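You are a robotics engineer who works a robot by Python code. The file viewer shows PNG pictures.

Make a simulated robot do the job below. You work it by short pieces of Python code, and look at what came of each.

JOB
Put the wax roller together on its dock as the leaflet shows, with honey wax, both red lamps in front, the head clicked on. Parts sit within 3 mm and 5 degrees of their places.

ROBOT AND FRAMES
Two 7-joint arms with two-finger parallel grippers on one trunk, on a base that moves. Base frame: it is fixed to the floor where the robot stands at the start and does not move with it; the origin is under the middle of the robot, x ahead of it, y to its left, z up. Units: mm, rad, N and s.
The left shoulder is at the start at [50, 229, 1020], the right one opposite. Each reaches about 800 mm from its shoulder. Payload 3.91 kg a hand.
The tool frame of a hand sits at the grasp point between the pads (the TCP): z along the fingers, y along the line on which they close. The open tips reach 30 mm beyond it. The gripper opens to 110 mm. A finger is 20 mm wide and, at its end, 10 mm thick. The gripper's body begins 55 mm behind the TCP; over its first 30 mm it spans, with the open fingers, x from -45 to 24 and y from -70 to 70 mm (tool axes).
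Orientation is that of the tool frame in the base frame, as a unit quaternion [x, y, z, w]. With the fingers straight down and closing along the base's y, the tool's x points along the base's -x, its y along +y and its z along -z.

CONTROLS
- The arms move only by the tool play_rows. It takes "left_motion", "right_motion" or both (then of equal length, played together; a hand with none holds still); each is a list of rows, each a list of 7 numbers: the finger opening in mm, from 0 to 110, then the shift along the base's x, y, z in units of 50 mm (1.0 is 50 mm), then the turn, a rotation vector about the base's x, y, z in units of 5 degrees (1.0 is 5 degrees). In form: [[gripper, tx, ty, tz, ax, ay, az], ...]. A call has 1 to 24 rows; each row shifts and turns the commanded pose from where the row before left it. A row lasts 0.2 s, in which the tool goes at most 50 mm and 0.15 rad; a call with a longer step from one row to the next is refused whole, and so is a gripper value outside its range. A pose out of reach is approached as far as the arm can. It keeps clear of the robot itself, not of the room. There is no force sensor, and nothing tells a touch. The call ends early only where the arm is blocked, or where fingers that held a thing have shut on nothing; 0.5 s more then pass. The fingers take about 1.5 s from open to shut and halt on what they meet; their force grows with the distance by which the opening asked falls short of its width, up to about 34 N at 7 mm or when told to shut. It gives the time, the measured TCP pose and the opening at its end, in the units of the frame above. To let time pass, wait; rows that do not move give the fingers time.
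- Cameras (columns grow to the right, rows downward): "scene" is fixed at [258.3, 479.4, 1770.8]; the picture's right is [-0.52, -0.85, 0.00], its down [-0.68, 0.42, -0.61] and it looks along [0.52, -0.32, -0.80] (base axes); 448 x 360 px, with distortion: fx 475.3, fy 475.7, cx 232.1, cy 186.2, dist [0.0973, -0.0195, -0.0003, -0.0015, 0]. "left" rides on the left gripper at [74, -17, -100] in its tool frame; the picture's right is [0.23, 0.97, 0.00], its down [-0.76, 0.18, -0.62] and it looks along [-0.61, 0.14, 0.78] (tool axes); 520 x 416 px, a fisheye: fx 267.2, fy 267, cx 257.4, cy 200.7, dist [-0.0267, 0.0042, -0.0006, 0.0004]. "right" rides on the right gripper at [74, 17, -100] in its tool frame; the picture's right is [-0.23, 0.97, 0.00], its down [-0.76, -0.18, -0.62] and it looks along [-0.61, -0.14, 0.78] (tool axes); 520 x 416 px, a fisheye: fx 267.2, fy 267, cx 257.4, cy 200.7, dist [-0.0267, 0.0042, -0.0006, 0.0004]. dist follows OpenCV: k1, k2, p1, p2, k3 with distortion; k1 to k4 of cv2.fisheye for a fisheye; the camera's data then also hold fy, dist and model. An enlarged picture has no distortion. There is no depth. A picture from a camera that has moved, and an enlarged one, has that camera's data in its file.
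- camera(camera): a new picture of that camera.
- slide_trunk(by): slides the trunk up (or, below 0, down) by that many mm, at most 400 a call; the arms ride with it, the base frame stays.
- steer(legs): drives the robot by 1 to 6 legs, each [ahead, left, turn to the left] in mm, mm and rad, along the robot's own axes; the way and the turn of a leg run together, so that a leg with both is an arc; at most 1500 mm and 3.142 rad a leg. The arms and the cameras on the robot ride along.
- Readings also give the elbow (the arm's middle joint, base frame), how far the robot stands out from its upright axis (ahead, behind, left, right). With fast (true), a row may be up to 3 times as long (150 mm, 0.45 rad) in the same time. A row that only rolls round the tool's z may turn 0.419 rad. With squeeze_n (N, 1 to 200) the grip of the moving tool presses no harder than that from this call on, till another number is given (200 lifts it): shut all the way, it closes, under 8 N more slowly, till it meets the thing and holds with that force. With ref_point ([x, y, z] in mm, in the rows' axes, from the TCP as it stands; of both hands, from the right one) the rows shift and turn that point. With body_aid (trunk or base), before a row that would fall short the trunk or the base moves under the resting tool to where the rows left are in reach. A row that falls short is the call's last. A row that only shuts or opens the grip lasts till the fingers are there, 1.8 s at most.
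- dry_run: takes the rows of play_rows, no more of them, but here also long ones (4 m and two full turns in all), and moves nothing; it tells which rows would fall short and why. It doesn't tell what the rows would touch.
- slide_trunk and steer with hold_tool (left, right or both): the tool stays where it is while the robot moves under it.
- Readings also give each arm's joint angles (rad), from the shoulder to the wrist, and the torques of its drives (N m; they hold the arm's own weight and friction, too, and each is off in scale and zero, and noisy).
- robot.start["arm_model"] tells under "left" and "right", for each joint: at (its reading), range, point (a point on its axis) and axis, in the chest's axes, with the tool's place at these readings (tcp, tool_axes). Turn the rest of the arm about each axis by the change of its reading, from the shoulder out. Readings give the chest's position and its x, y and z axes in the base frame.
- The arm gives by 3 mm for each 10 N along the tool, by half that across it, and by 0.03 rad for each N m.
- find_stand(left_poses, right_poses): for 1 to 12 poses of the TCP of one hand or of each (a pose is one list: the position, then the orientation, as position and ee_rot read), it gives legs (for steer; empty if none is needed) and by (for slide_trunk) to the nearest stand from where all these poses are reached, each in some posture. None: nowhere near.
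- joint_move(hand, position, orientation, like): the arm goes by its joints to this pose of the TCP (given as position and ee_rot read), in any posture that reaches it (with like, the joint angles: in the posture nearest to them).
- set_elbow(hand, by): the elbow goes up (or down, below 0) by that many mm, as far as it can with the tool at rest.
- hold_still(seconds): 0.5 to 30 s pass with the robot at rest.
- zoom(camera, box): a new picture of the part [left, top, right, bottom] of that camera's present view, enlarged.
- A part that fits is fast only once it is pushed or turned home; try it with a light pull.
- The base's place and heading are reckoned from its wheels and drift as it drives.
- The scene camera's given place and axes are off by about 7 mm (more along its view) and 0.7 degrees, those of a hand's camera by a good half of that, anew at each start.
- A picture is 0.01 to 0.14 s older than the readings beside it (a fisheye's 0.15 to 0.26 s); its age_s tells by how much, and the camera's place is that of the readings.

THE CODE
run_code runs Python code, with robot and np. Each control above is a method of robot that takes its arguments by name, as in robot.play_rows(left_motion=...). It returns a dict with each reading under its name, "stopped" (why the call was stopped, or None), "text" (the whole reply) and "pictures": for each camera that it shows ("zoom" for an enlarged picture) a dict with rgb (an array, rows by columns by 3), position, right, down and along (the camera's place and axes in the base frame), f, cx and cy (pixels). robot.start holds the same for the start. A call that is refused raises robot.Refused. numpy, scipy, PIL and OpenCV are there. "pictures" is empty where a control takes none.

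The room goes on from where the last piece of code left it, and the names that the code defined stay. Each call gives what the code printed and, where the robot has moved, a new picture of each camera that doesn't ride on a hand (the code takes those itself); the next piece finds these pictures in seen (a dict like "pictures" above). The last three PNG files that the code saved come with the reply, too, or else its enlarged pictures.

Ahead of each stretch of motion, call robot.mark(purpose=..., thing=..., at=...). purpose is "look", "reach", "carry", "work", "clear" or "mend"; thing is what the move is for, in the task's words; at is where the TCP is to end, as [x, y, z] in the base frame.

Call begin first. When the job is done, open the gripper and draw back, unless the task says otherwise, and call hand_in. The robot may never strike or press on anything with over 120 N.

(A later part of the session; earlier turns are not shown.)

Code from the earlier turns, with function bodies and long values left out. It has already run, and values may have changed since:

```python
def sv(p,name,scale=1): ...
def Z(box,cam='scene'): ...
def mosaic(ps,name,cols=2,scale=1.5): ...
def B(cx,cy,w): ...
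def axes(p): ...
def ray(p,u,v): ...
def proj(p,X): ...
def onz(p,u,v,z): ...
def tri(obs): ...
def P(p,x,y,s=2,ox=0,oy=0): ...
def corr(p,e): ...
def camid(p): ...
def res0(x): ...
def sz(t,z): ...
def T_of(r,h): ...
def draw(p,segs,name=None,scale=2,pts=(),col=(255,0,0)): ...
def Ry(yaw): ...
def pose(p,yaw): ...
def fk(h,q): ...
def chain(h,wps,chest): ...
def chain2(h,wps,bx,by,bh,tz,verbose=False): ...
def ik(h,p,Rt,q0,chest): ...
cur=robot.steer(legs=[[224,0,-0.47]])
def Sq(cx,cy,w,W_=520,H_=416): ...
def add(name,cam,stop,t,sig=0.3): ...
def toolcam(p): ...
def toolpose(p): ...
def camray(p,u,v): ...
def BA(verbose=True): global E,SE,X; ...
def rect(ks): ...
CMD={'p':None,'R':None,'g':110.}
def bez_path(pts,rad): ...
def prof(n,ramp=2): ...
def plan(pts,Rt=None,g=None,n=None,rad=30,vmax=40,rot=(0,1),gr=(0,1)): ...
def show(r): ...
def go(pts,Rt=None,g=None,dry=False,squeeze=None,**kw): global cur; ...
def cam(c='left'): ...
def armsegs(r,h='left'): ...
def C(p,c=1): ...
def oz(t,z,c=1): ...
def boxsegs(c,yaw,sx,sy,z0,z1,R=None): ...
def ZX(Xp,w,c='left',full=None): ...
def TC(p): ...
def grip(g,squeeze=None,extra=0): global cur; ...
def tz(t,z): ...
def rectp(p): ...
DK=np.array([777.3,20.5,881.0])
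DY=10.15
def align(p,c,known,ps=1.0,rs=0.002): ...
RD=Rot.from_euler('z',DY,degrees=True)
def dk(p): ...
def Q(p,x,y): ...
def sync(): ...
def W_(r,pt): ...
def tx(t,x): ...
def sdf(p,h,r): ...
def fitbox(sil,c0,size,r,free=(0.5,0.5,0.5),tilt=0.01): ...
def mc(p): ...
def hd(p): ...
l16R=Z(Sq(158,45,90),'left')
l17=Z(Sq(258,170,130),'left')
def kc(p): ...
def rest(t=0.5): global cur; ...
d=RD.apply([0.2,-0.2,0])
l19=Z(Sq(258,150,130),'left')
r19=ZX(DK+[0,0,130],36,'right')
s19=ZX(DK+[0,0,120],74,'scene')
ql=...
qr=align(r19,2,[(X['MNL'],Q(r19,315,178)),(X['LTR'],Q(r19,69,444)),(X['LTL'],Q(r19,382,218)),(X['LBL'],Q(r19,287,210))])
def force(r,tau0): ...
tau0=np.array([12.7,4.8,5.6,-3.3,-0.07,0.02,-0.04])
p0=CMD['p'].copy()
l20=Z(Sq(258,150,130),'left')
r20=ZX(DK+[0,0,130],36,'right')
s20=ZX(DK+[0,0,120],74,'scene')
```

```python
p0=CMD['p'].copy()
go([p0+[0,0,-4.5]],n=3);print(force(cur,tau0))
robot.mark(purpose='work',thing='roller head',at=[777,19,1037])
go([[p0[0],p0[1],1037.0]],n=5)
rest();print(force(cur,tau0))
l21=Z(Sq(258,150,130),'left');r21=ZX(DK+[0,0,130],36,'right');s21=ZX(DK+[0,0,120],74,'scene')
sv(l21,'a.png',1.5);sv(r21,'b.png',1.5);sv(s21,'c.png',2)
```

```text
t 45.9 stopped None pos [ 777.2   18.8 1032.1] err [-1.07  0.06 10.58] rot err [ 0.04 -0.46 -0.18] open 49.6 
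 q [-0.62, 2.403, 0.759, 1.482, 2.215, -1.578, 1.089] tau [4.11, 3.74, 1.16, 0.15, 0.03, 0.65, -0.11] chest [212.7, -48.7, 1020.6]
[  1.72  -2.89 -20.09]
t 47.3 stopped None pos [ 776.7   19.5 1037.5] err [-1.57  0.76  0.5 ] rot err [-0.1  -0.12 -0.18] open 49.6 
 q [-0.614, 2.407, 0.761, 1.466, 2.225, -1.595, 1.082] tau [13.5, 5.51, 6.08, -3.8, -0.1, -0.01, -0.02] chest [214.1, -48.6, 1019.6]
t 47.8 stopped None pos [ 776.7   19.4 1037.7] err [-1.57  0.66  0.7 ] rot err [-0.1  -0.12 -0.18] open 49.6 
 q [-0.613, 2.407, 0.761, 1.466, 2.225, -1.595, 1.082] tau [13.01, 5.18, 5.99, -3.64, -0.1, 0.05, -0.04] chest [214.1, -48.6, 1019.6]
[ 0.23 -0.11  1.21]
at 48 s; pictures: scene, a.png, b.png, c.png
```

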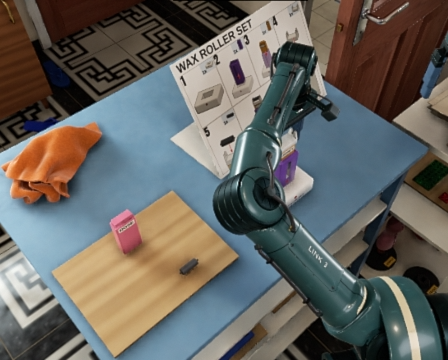

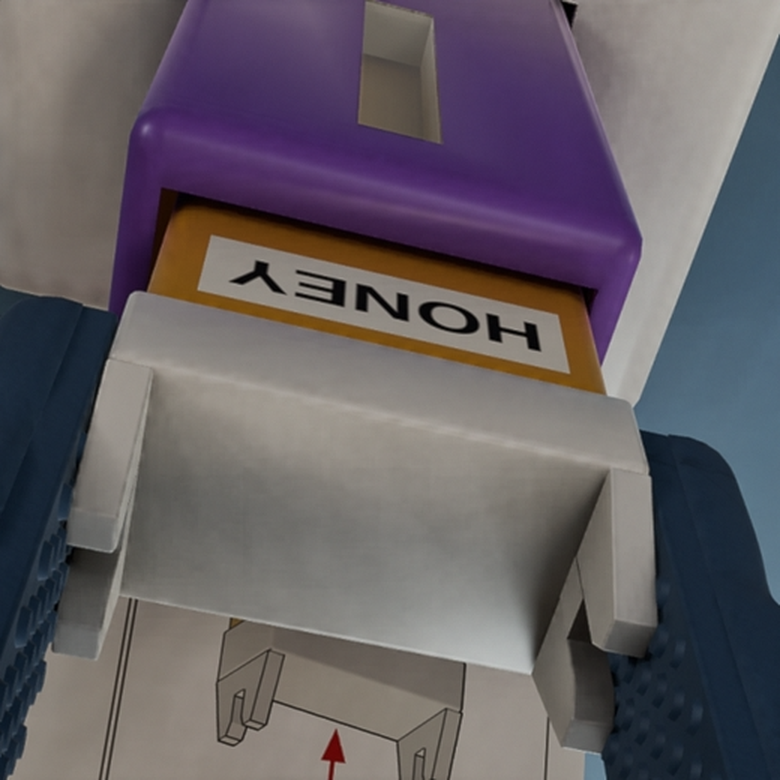

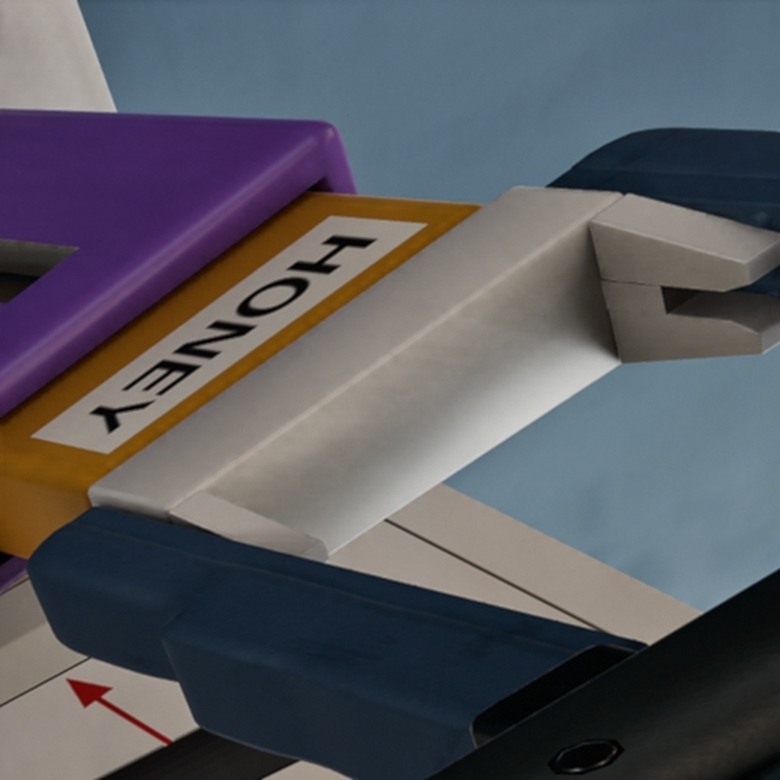

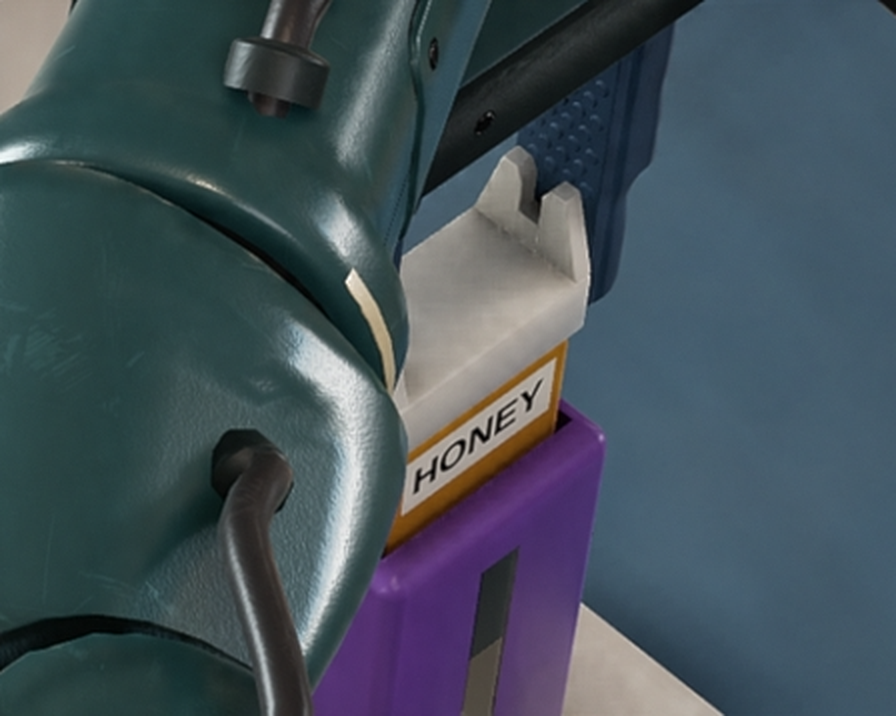

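```python
p0=CMD['p'].copy()
robot.mark(purpose='work',thing='roller head',at=[777,19,1032])
go([[p0[0],p0[1]-0.6,1030.5]],n=3);print(force(cur,tau0))
robot.mark(purpose='clear',thing='roller head',at=[777,19,1085])
grip(64);cur22=cur;l22=Z(Sq(258,170,130),'left')
RO=np.array([706.0,306.0,855.3]);p0=CMD['p'].copy()
robot.mark(purpose='reach',thing='roller',at=[706,306,881])
go([p0+[0,0,62],[RO[0],RO[1],1050],[RO[0],RO[1],903]],Ry(100.1),34,rad=[20,60],rot=(.14,.88),gr=(.25,.8),vmax=42)
rest()
L23=cam();l23=ZX(RO,110,full=L23);r23=ZX(DK+[0,0,135],36,'right');s23=ZX(DK+[0,0,90],74,'scene')
sv(l23,'a.png',2);sv(r23,'b.png',2);sv(s23,'c.png',2.5)
```

```text
t 48.7 stopped None pos [ 776.9   19.4 1032.1] err [-1.37  1.26  1.6 ] rot err [-0.1  -0.12 -0.18] open 49.6 
 q [-0.62, 2.405, 0.757, 1.477, 2.222, -1.583, 1.087] tau [10.36, 5.15, 4.97, -3.16, -0.07, 0.26, -0.05] chest [213.7, -48.6, 1019.7]
[ 0.94 -1.08 -3.89]
t 49.3 stopped None pos [ 778.9   17.8 1030.7] err [ 0.63 -0.34  0.2 ] rot err [ 0.1   0.12 -0.18] open 64.7 
 q [-0.623, 2.407, 0.757, 1.477, 2.22, -1.58, 1.087] tau [12.86, 4.48, 5.61, -3.06, -0.1, 0.07, -0.01] chest [214.0, -48.6, 1019.6]
t 53.2 stopped None pos [706.9 303.5 901.8] err [ 0.9 -2.5 -1.2] rot err [ 0.16  0.01 -0.12] open 34.0 
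 q [0.567, 2.054, -0.696, 1.881, 1.937, -1.388, 2.185] tau [4.16, 10.42, 6.02, -1.55, -0.04, 0.08, -0.05] chest [214.1, -48.6, 1019.6]
t 53.7 stopped None pos [705.1 303.4 902.3] err [-0.9 -2.6 -0.7] rot err [ 0.16  0.01 -0.12] open 34.0 
 q [0.569, 2.058, -0.698, 1.883, 1.937, -1.386, 2.183] tau [3.92, 10.33, 6.44, -2.04, -0.06, -0.01, -0.04] chest [214.0, -48.6, 1019.6]
at 54 s; pictures: scene, a.png, b.png, c.png
```

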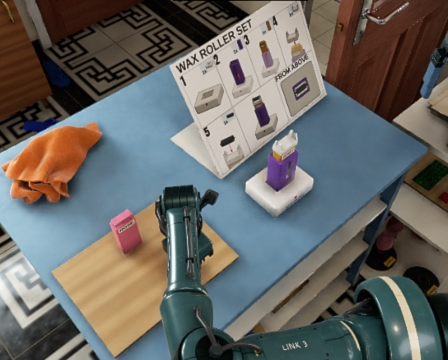

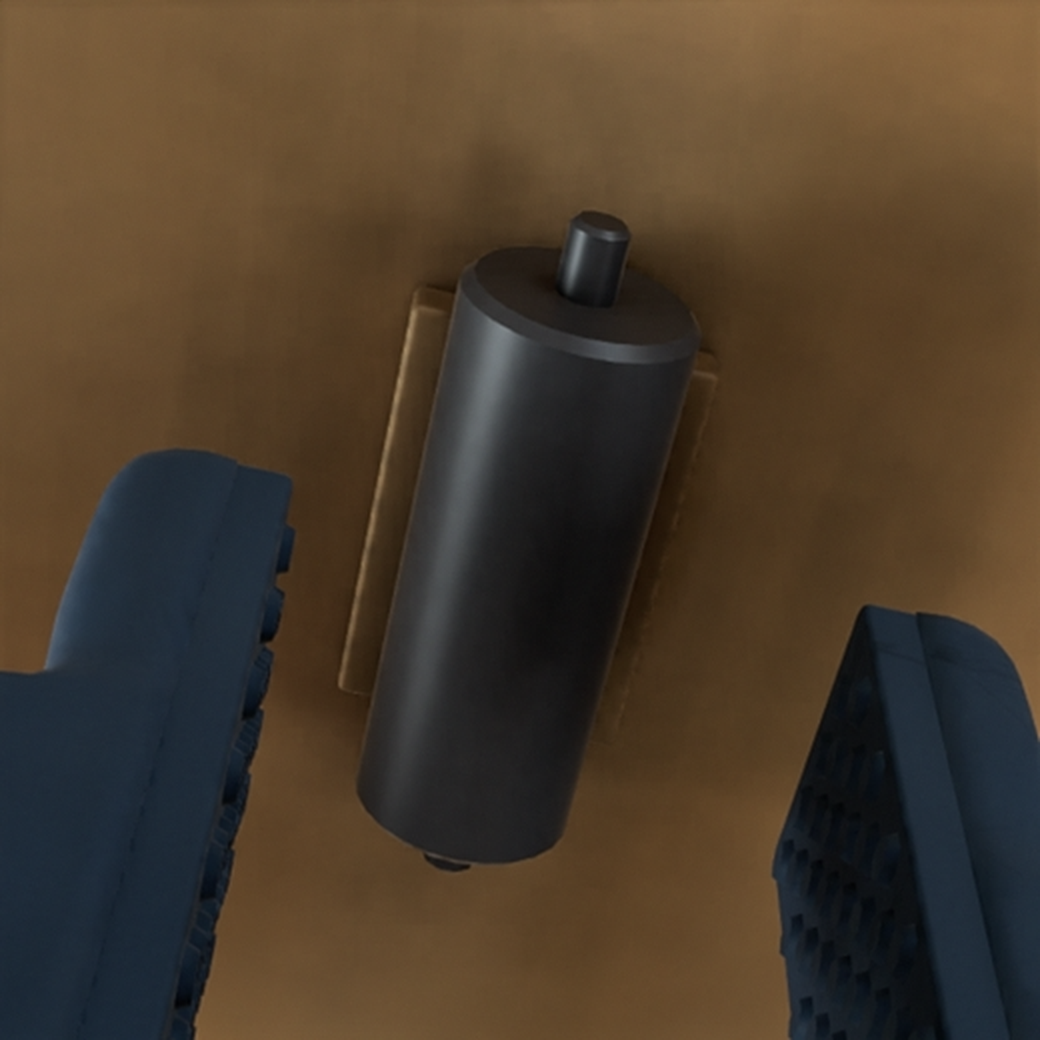

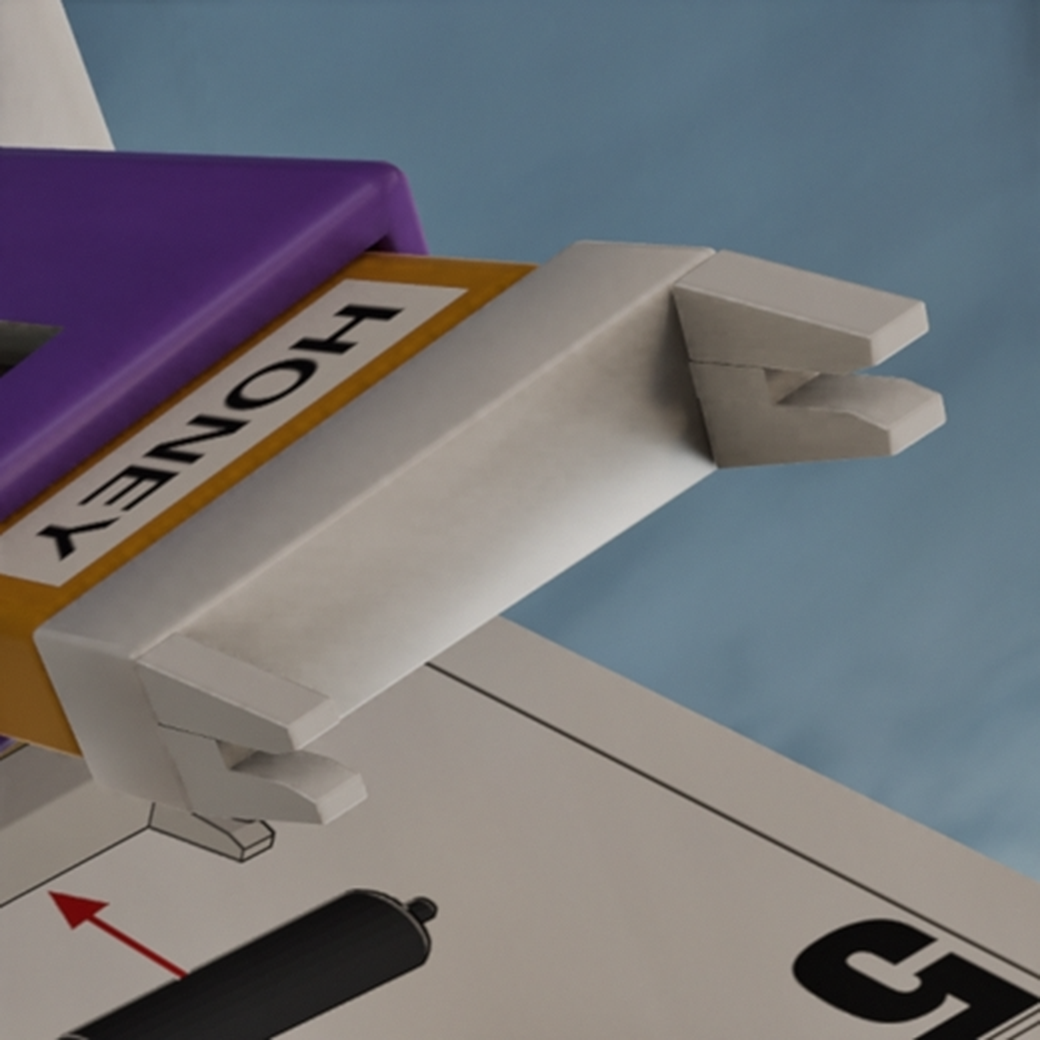

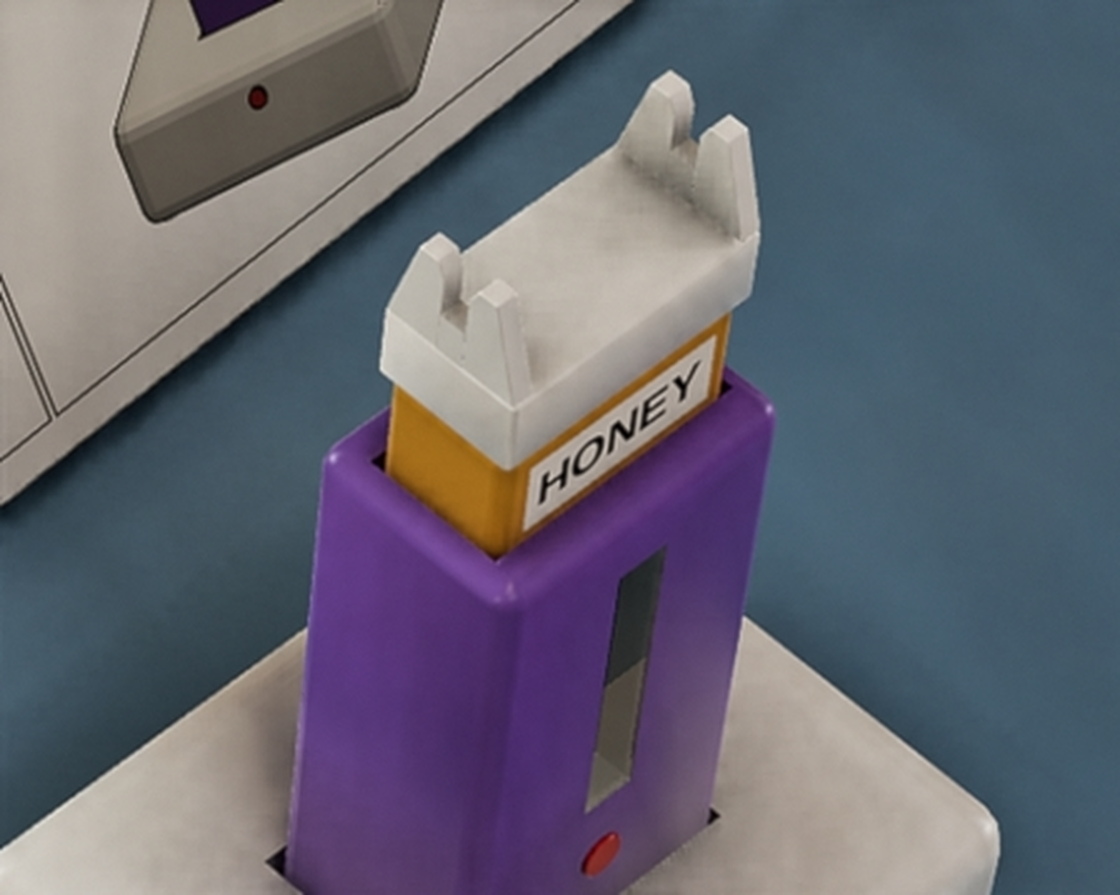

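```python
def S5(p,x,y): return P(p,x,y,2.5)
qs=align(s23,0,[(X['NR'],S5(s23,722,817)),(X['FL'],S5(s23,265,862)),(X['MNR'],S5(s23,735,387)),(X['MFL'],S5(s23,371,462))],2,.003)
qr=align(r23,2,[(X['MNL'],P(r23,387,235))])
for k,a,b in [('LTR',(717,335),(58,587)),('LTL',(530,471),(471,290)),('LBL',(523,535),(345,278)),('HNRi',(742,240),(178,632)),('HNRo',(760,228),(133,659)),('HNLi',(531,394),(671,288)),('HNLo',(514,408),(720,249)),('PNL',(514,292),(871,337)),('PNLo',(498,305),(923,301)),('PFL',(438,232),(892,456)),('PFLo',(421,244),(946,419)),('PNRo',(748,128),(289,727)),('PFRo',(671,69),(323,825))]:
    X[k],e=tri([S5(qs,*a),P(qr,*b)]);print(k,kc(X[k]),e)
def ondy(t,y):
    o,d=ray(*t);o=kc(o);d=RD.inv().apply(d);return o+d*(y-o[1])/d[1]
yl=kc(X['HNLi'])[1];print('slot',[ondy(P(qr,*xy),yl) for xy in [(765,368),(776,405),(850,413),(888,430),(873,366)]])
def rollerfit(pic,left,right,z):
    out=[]
    for xy in left+right:
        o,d=ray(TC(pic),*P(pic,*xy)[1:]);n=np.array([d[2],-d[1]]);n/=np.linalg.norm(n)
        out.append((round(float(n@(o[1:]-[0,z])),2),round(float((o+d*(z-o[2])/d[2])[0]),1)))
    print(z,out)
for z in (46,47,48,49):
    rollerfit(l23,[(453,305),(360,775)],[(696,360),(565,825)],z);print('  pin',tz(P(l23,601,222),z),'base',tz(P(l23,587,292),z))
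for z in (51,53,55): print('rail',[tz(P(l23,*xy),z) for xy in [(411,303),(339,688),(718,375)]],'foot',[tz(P(l23,*xy),z+3) for xy in [(415,286),(718,354)]])
print('rail',tri([P(C(l23),411,303),P(C(l16R),448,630)]),tri([P(C(l23),339,688),P(C(l16R),786,700)]),tri([P(C(l23),718,375),P(C(l16R),404,324)]),'pin',tri([P(C(l23),601,222),P(C(l16R),278,458)]))
```

```text
align 0 [ 0.09 -0.64  2.86] [ 0.07  0.15 -0.05] 4.9
align 2 [-0.5  -0.03  0.61] [-0.02 -0.07 -0.02] 0.6
LTR [-12.26 -19.59 -13.74] [0.02, 0.02]
LTL [-12.23  18.62 -13.65] [0.14, 0.14]
LBL [-12.49  18.54 -27.69] [0.0, 0.0]
HNRi [-12.48 -21.7    4.83] [0.1, 0.1]
HNRo [-12.48 -25.52   4.39] [0.21, 0.21]
HNLi [-12.15  20.5    4.25] [0.19, 0.19]
HNLo [-12.63  24.29   4.41] [0.05, 0.05]
PNL [-7.28 20.76 21.16] [0.08, 0.08]
PNLo [-7.65 24.28 21.42] [0.08, 0.08]
PFL [ 7.61 20.59 21.12] [0.05, 0.05]
PFLo [ 7.2  24.3  21.51] [0.2, 0.2]
PNRo [ -7.6  -25.45  21.38] [0.01, 0.01]
PFRo [  7.4  -25.6   21.34] [0.09, 0.09]
slot [array([-2.46, 20.5 , 11.42]), array([ 2.35, 20.5 , 11.66]), array([ 2.35, 20.5 , 18.28]), array([ 4.04, 20.5 , 21.33]), array([-4.05, 20.5 , 21.15])]
46 [(-10.07, 15.7), (-9.73, -19.9), (5.74, 15.8), (5.65, -20.6)]
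  pin [22.94 -2.22 46.  ] base [18.48 -2.04 46.  ]
47 [(-10.04, 15.3), (-9.7, -20.5), (5.88, 15.4), (5.79, -21.2)]
  pin [22.61 -2.13 47.  ] base [18.12 -1.95 47.  ]
48 [(-10.01, 14.9), (-9.66, -21.1), (6.03, 15.1), (5.93, -21.9)]
  pin [22.28 -2.05 48.  ] base [17.76 -1.86 48.  ]
49 [(-9.97, 14.6), (-9.63, -21.8), (6.17, 14.7), (6.07, -22.5)]
  pin [21.95 -1.96 49.  ] base [17.4  -1.77 49.  ]
rail [array([ 13.28, -12.61,  51.  ]), array([-16.05, -12.35,  51.  ]), array([13.27,  8.21, 51.  ])] foot [array([ 13.32, -12.53,  54.  ]), array([13.54,  8.28, 54.  ])]
rail [array([ 12.52, -12.58,  53.  ]), array([-17.21, -12.32,  53.  ]), array([12.5 ,  8.52, 53.  ])] foot [array([ 12.57, -12.5 ,  56.  ]), array([12.79,  8.58, 56.  ])]
rail [array([ 11.75, -12.55,  55.  ]), array([-18.37, -12.29,  55.  ]), array([11.74,  8.83, 55.  ])] foot [array([ 11.82, -12.47,  58.  ]), array([12.05,  8.89, 58.  ])]
rail (array([719.7 , 295.34, 848.86]), [0.7, 0.7]) (array([714.37, 324.39, 849.64]), [0.81, 0.81]) (array([699.26, 291.64, 849.17]), [1.1, 1.1]) pin (array([711.18, 283.96, 853.57]), [0.94, 0.94])
at 54 s; pictures: none, as the robot has not moved
```

```python
p0=CMD['p'].copy()
go([p0+[1.0,1.4,-8],p0+[1.0,1.4,-21.4]],n=4,rad=4)
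rest()
l24=Z(Sq(258,160,130),'left');sv(l24,'a.png',2)
```

```text
t 54.7 stopped None pos [706.  305.6 881.3] err [-1.  -1.8 -0.3] rot err [ 0.16  0.01 -0.12] open 34.0 
 q [0.562, 2.039, -0.754, 1.887, 1.909, -1.33, 2.183] tau [3.46, 9.69, 6.3, -1.96, -0.12, 0.06, -0.03] chest [214.0, -48.6, 1019.6]
t 55.2 stopped None pos [706.  305.7 881.3] err [-1.  -1.7 -0.3] rot err [ 0.16  0.01 -0.12] open 34.0 
 q [0.562, 2.04, -0.754, 1.887, 1.909, -1.33, 2.183] tau [4.02, 10.33, 6.35, -1.81, -0.07, 0.01, -0.03] chest [214.0, -48.6, 1019.6]
at 55 s; pictures: scene, a.png
```

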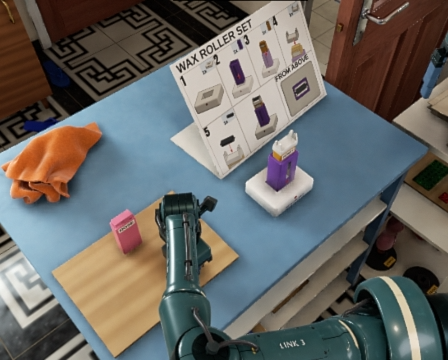

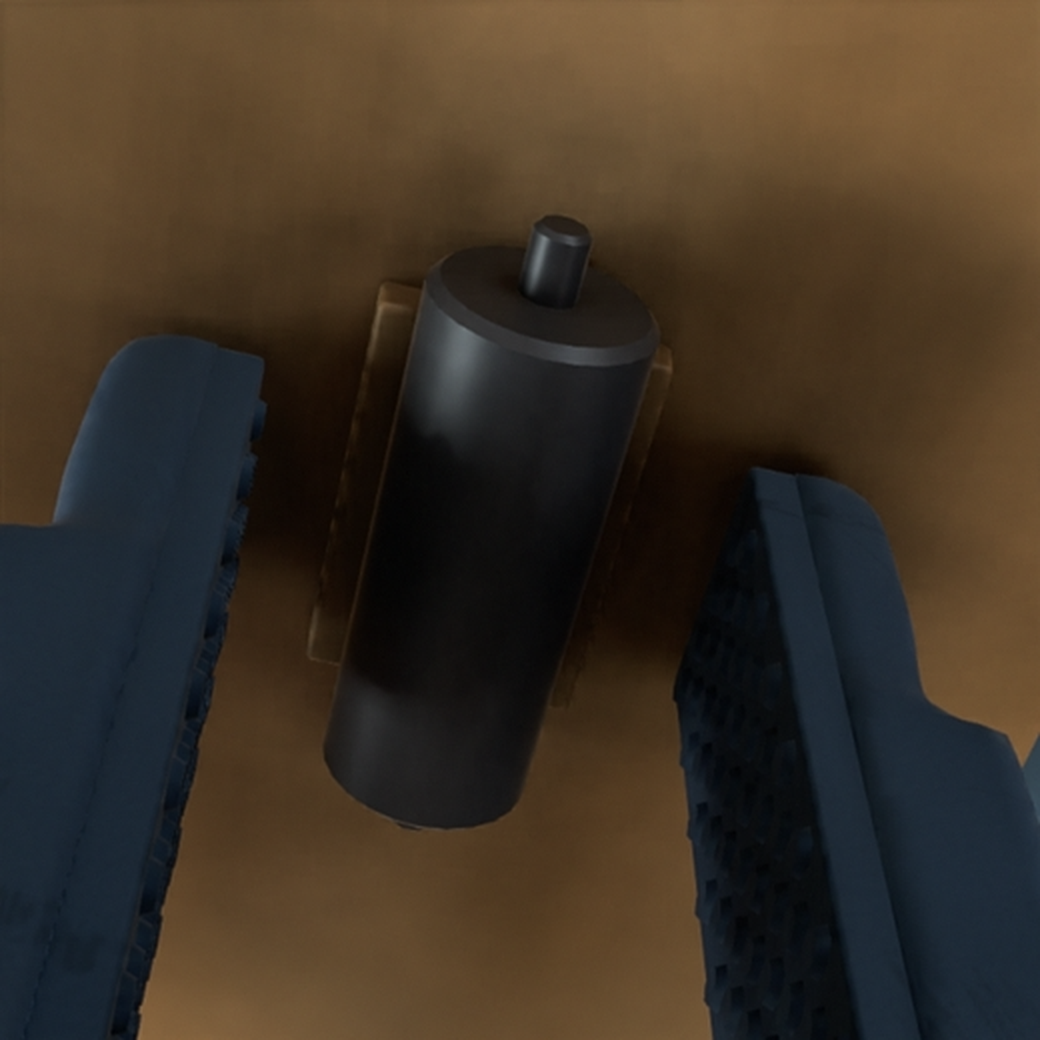

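```python
for z in (25.5,26.8,28):
    rollerfit(l24,[(421,300),(326,735)],[(655,360),(524,785)],z);print('  pin',tz(P(l24,563,227),z))
for z in (31,32,33): print('rail',[tz(P(l24,*xy),z) for xy in [(377,301),(307,657),(673,370)]])
grip(6,squeeze=20,extra=1)
l25=Z(Sq(258,160,130),'left');sv(l25,'a.png',2)
```

```text
25.5 [(-8.28, 18.0), (-8.2, -17.7), (7.63, 17.6), (7.51, -18.8)]
  pin [24.94 -0.47 25.5 ]
26.8 [(-8.21, 17.5), (-8.13, -18.6), (7.86, 17.0), (7.74, -19.7)]
  pin [24.46 -0.32 26.8 ]
28 [(-8.15, 17.0), (-8.07, -19.5), (8.08, 16.5), (7.96, -20.6)]
  pin [24.02 -0.18 28.  ]
rail [array([ 14.94, -10.91,  31.  ]), array([-14.68, -10.65,  31.  ]), array([14.82, 10.19, 31.  ])]
rail [array([ 14.51, -10.88,  32.  ]), array([-15.34, -10.62,  32.  ]), array([14.39, 10.39, 32.  ])]
rail [array([ 14.09, -10.85,  33.  ]), array([-16.  , -10.59,  33.  ]), array([13.96, 10.58, 33.  ])]
t 56.4 stopped None pos [706.2 305.7 881.5] err [-0.8 -1.7 -0.1] rot err [ 0.16  0.01 -0.12] open 20.7 
 q [0.562, 2.04, -0.752, 1.887, 1.909, -1.33, 2.183] tau [3.7, 9.73, 6.36, -1.84, -0.07, -0.03, -0.04] chest [214.0, -48.6, 1019.6]
at 56 s; pictures: scene, a.png
```

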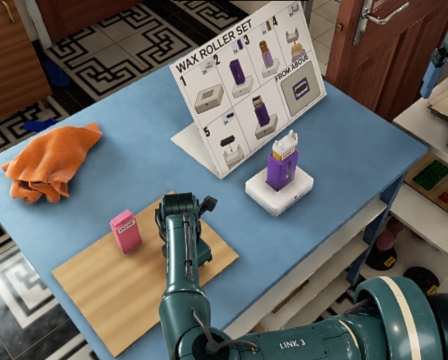

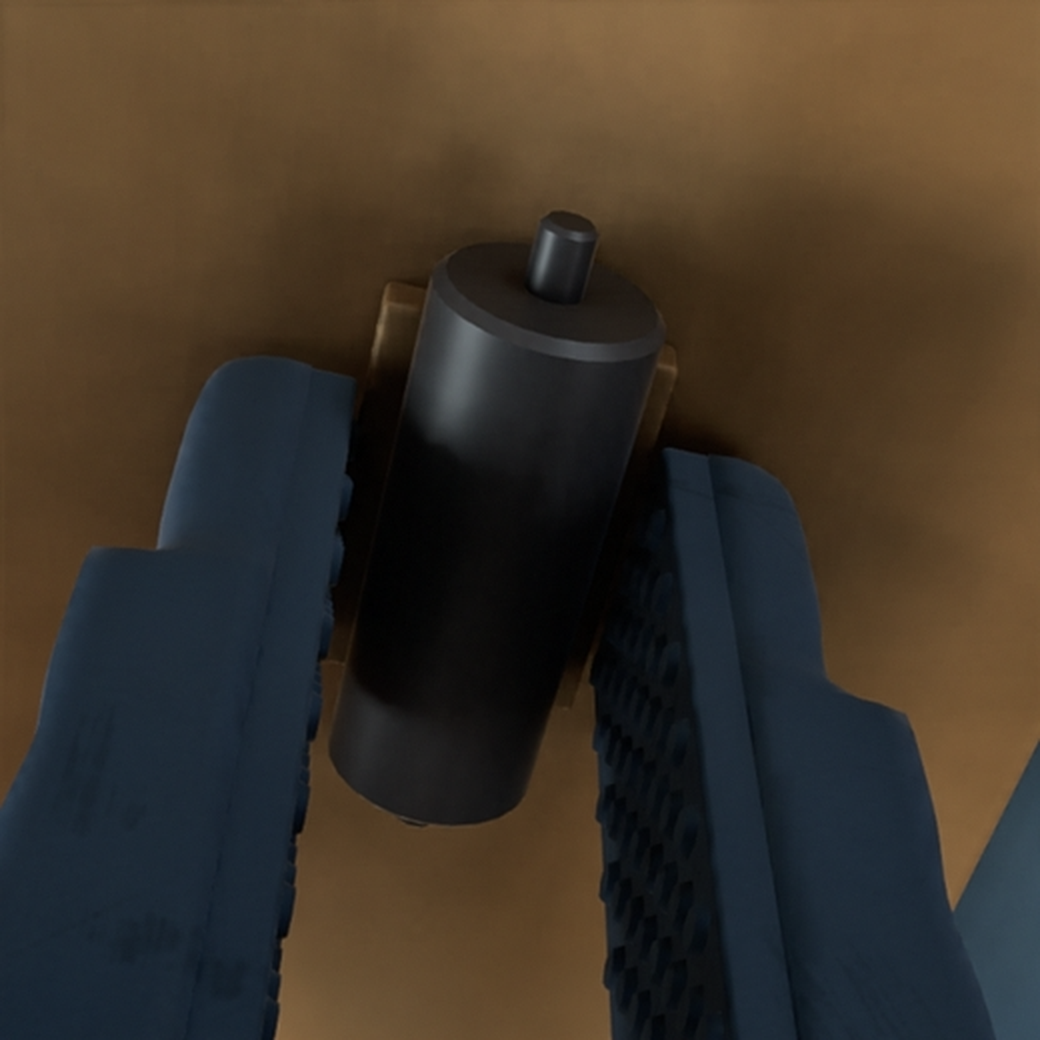

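```python
rest(0.7)
l25=Z(Sq(258,160,130),'left');sv(l25,'a.png',2)
```

```text
t 57.1 stopped None pos [706.2 305.7 881.5] err [-0.8 -1.7 -0.1] rot err [ 0.16  0.01 -0.12] open 20.7 
 q [0.562, 2.04, -0.752, 1.887, 1.909, -1.33, 2.183] tau [3.75, 10.05, 6.33, -1.79, -0.05, 0.0, -0.04] chest [214.0, -48.6, 1019.6]
at 57 s; pictures: scene, a.png
```

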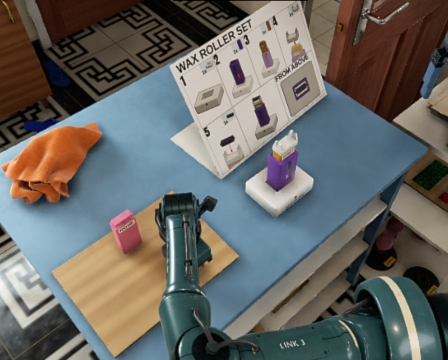

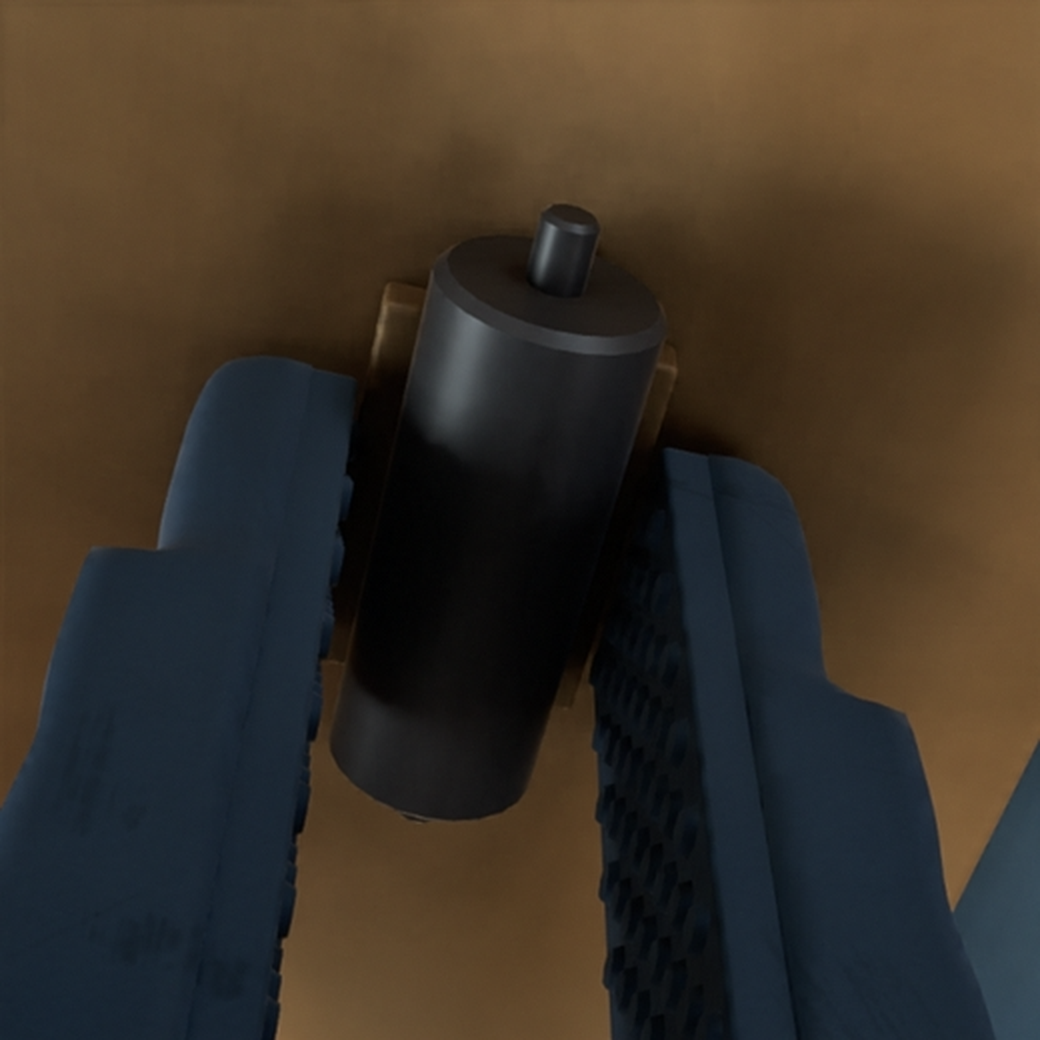

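```python
robot.mark(purpose='mend',thing='roller',at=[706,306,883.3])
cur=robot.play_rows(left_motion=[[25,0,0,0,0,0,0],[25,0,0,1.8/50,0,0,0]]);CMD['p']=CMD['p']+[0,0,1.8];CMD['g']=25;show(cur)
if 882.3<=cur['left_position'][2]<=884.0:
    grip(6,extra=2)
l26=Z(Sq(258,160,130),'left');sv(l26,'a.png',2)
```

```text
t 58.1 stopped None pos [705.  306.5 883.5] err [-2.  -0.9  0.1] rot err [ 0.16  0.01 -0.12] open 24.8 
 q [0.565, 2.046, -0.752, 1.888, 1.913, -1.333, 2.18] tau [3.98, 10.19, 6.55, -1.94, -0.03, -0.07, -0.06] chest [214.0, -48.6, 1019.6]
t 59.3 stopped None pos [705.6 307.2 883.4] err [-1.4 -0.2  0. ] rot err [ 0.18 -0.15 -0.12] open 14.7 
 q [0.565, 2.046, -0.752, 1.888, 1.911, -1.332, 2.18] tau [3.7, 9.85, 6.33, -1.82, -0.04, -0.03, -0.02] chest [214.0, -48.6, 1019.6]
at 59 s; pictures: scene, a.png
```

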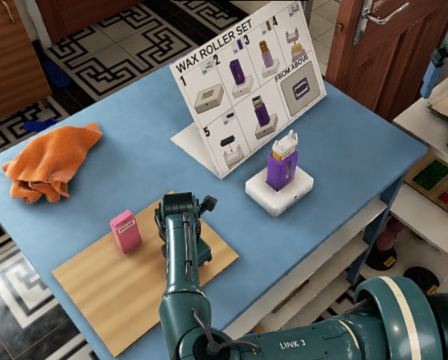

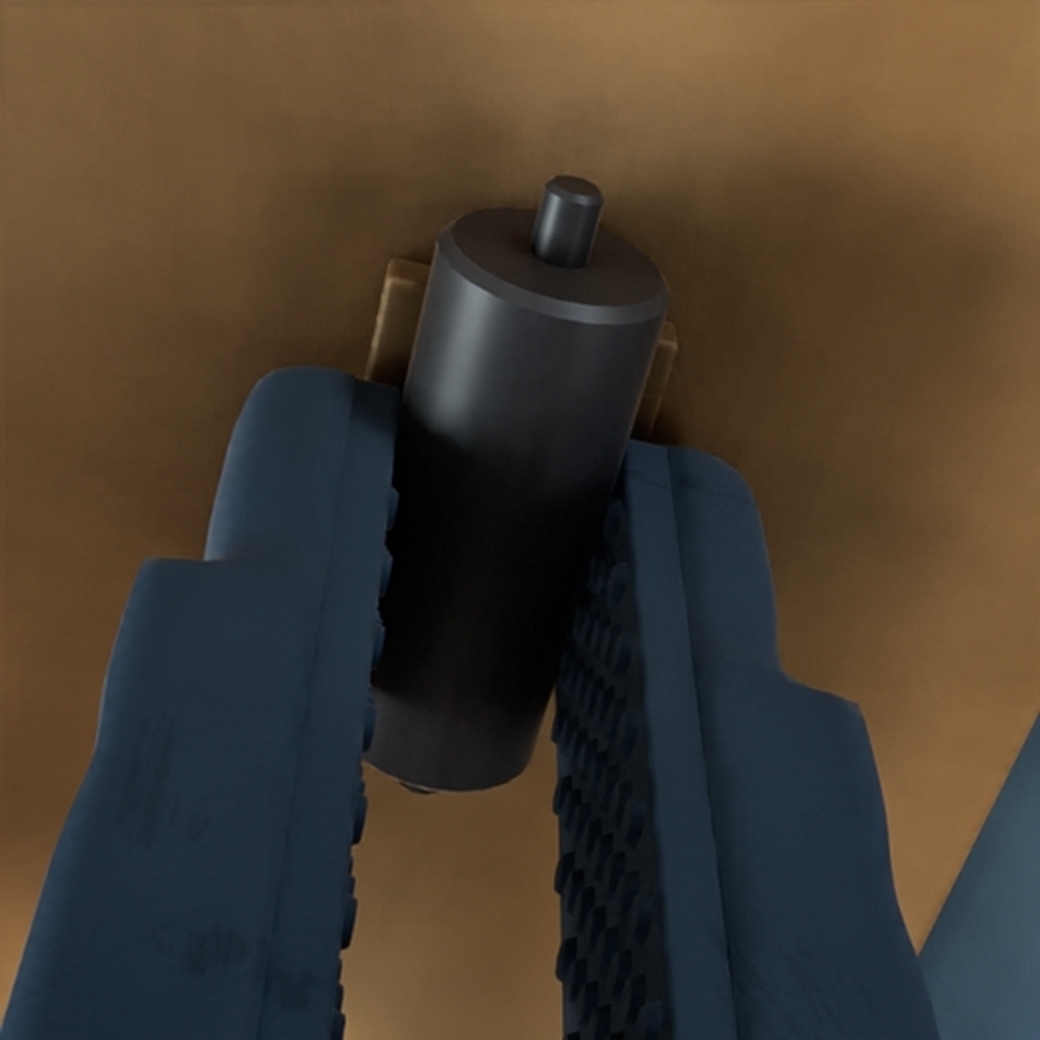

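```python
for z in (26,27.5,29):
    rollerfit(l26,[(432,262),(402,400)],[(664,320),(532,755)],z);print('  pin',tz(P(l26,575,187),z),'base',tz(P(l26,560,252),z))
HC=(X['PNLo']+X['PFLo']+X['PNRo']+X['PFRo'])/4;print('fork top centre',HC,kc(HC))
ht=rectp([tz(P(l17,*xy),17.7) for xy in [(151,632),(195,321),(822,459),(715,741)]])
print('head centre as read',np.array([776.9,19.4,1032.1])+Ry(DY).apply(ht))
p0=CMD['p'].copy()
tg=np.array([777.7,19.2,1014.4+17])-Ry(DY+90).apply([2.0,0,0])+[1.4,-0.4,27.5+2+5]
print(tg)
go([p0+[0,0,110],[tg[0]-18,tg[1]+100,1090],[tg[0],tg[1],1090],tg],Ry(DY+90-.1),rad=[40,45,14],rot=(.2,.85),vmax=36,dry=True)
```

```text
26 [(-8.09, 20.5), (-8.05, 10.6), (7.52, 20.2), (7.52, -16.2)]
  pin [27.44 -0.32 26.  ] base [23.11 -0.19 26.  ]
27.5 [(-8.01, 19.9), (-7.97, 9.9), (7.79, 19.6), (7.78, -17.3)]
  pin [26.92 -0.15 27.5 ] base [22.54 -0.02 27.5 ]
29 [(-7.93, 19.3), (-7.89, 9.1), (8.06, 19.0), (8.05, -18.3)]
  pin [26.4   0.03 29.  ] base [21.97  0.16 29.  ]
fork top centre [ 776.38   20.24 1030.53] [-0.16 -0.62 21.41]
centre [-1.02 -0.15 17.7 ] sides 24.21 41.43 angles -0.37 90.14
head centre as read [ 777.94   19.43 1014.4 ]
[ 778.75   20.77 1065.9 ]
15 every row is in reach
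at 59 s; pictures: scene
```

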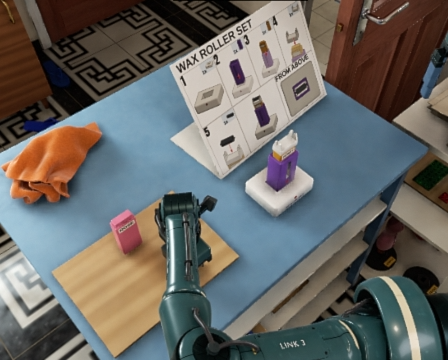

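```python
robot.mark(purpose='carry',thing='roller',at=[778,21,1051])
go([p0+[0,0,10]],n=3)
rest()
l27=Z(Sq(258,160,130),'left');sv(l27,'a.png',2)
```

```text
t 60.2 stopped None pos [706.1 308.1 892.5] err [-0.9  0.7 -0.9] rot err [ 0.25 -0.06 -0.12] open 14.7 
 q [0.571, 2.053, -0.733, 1.88, 1.925, -1.356, 2.173] tau [4.09, 10.17, 6.44, -2.16, -0.01, -0.03, -0.07] chest [214.1, -48.5, 1019.6]
t 60.7 stopped None pos [706.1 308.2 892.5] err [-0.9  0.8 -0.9] rot err [ 0.18 -0.15 -0.12] open 14.7 
 q [0.569, 2.053, -0.733, 1.88, 1.925, -1.356, 2.173] tau [3.43, 9.93, 6.39, -1.88, -0.07, 0.01, -0.03] chest [214.0, -48.6, 1019.6]
at 61 s; pictures: scene, a.png
```

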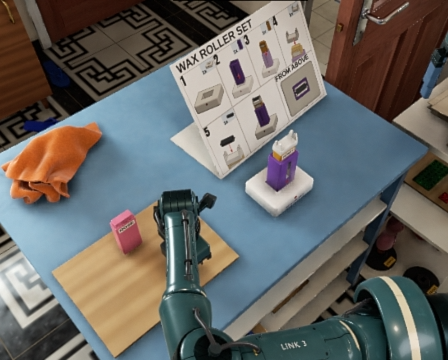

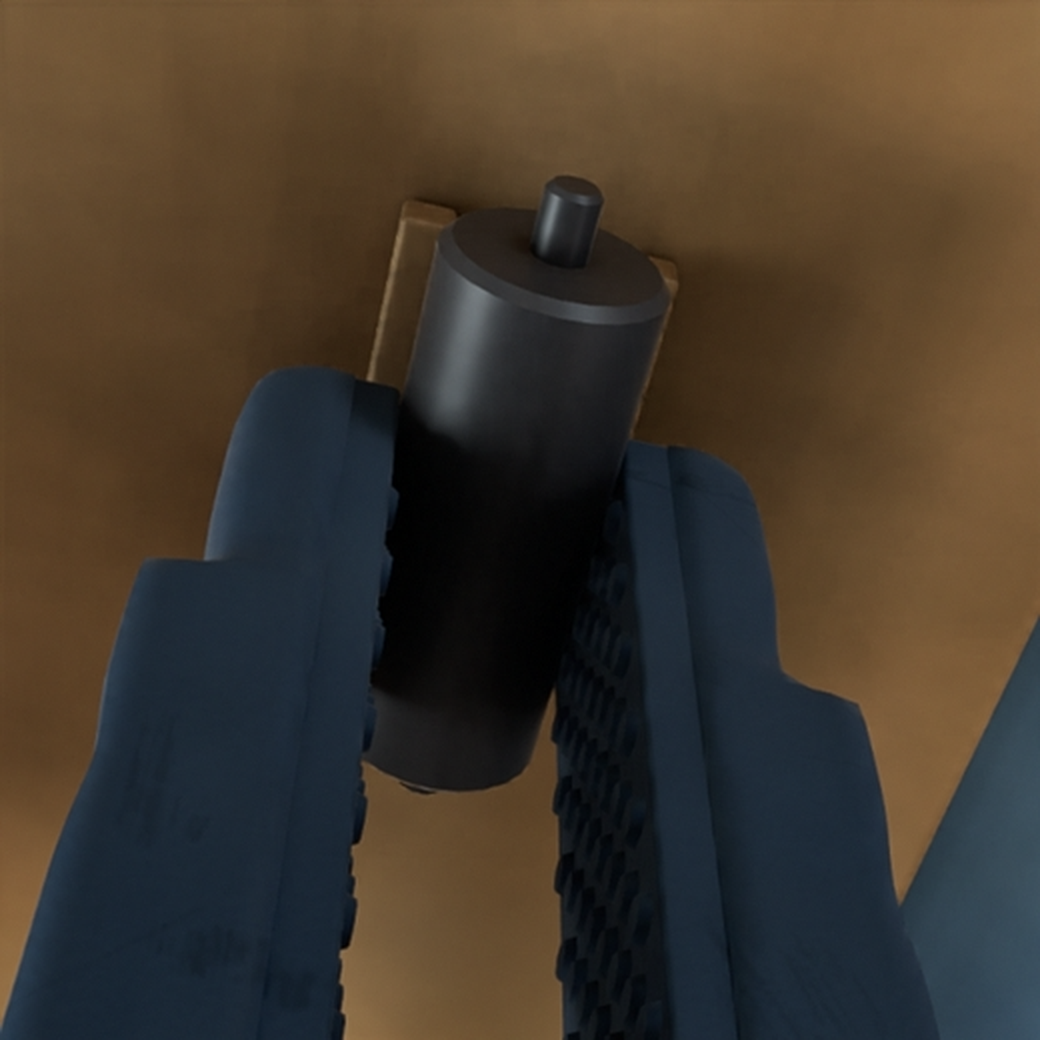

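```python
tg[2]=1070
go([p0+[0,0,110],[tg[0]-18,tg[1]+100,1092],[tg[0],tg[1],1092],tg],Ry(DY+90-.1),rad=[40,45,14],rot=(.2,.85),vmax=36)
rest()
l28=Z(Sq(258,150,130),'left');r28=ZX(DK+[0,0,145],36,'right');s28=ZX(DK+[0,0,130],74,'scene')
sv(l28,'a.png',2);sv(r28,'b.png',2);sv(s28,'c.png',2.5)
```

```text
t 64.1 stopped None pos [ 777.7   19.8 1067.8] err [-1.05 -0.97 -2.2 ] rot err [ 0.25 -0.06 -0.07] open 14.7 
 q [-0.571, 2.461, 0.737, 1.388, 2.278, -1.648, 2.609] tau [12.94, 4.54, 5.16, -3.66, -0.03, -0.03, -0.09] chest [214.1, -48.5, 1019.1]
t 64.6 stopped None pos [ 777.6   19.9 1068.1] err [-1.15 -0.87 -1.9 ] rot err [ 0.25 -0.06 -0.07] open 14.7 
 q [-0.569, 2.461, 0.737, 1.386, 2.279, -1.648, 2.609] tau [12.78, 4.87, 5.3, -3.71, -0.07, -0.01, -0.04] chest [214.0, -48.6, 1019.1]
at 65 s; pictures: scene, a.png, b.png, c.png
```

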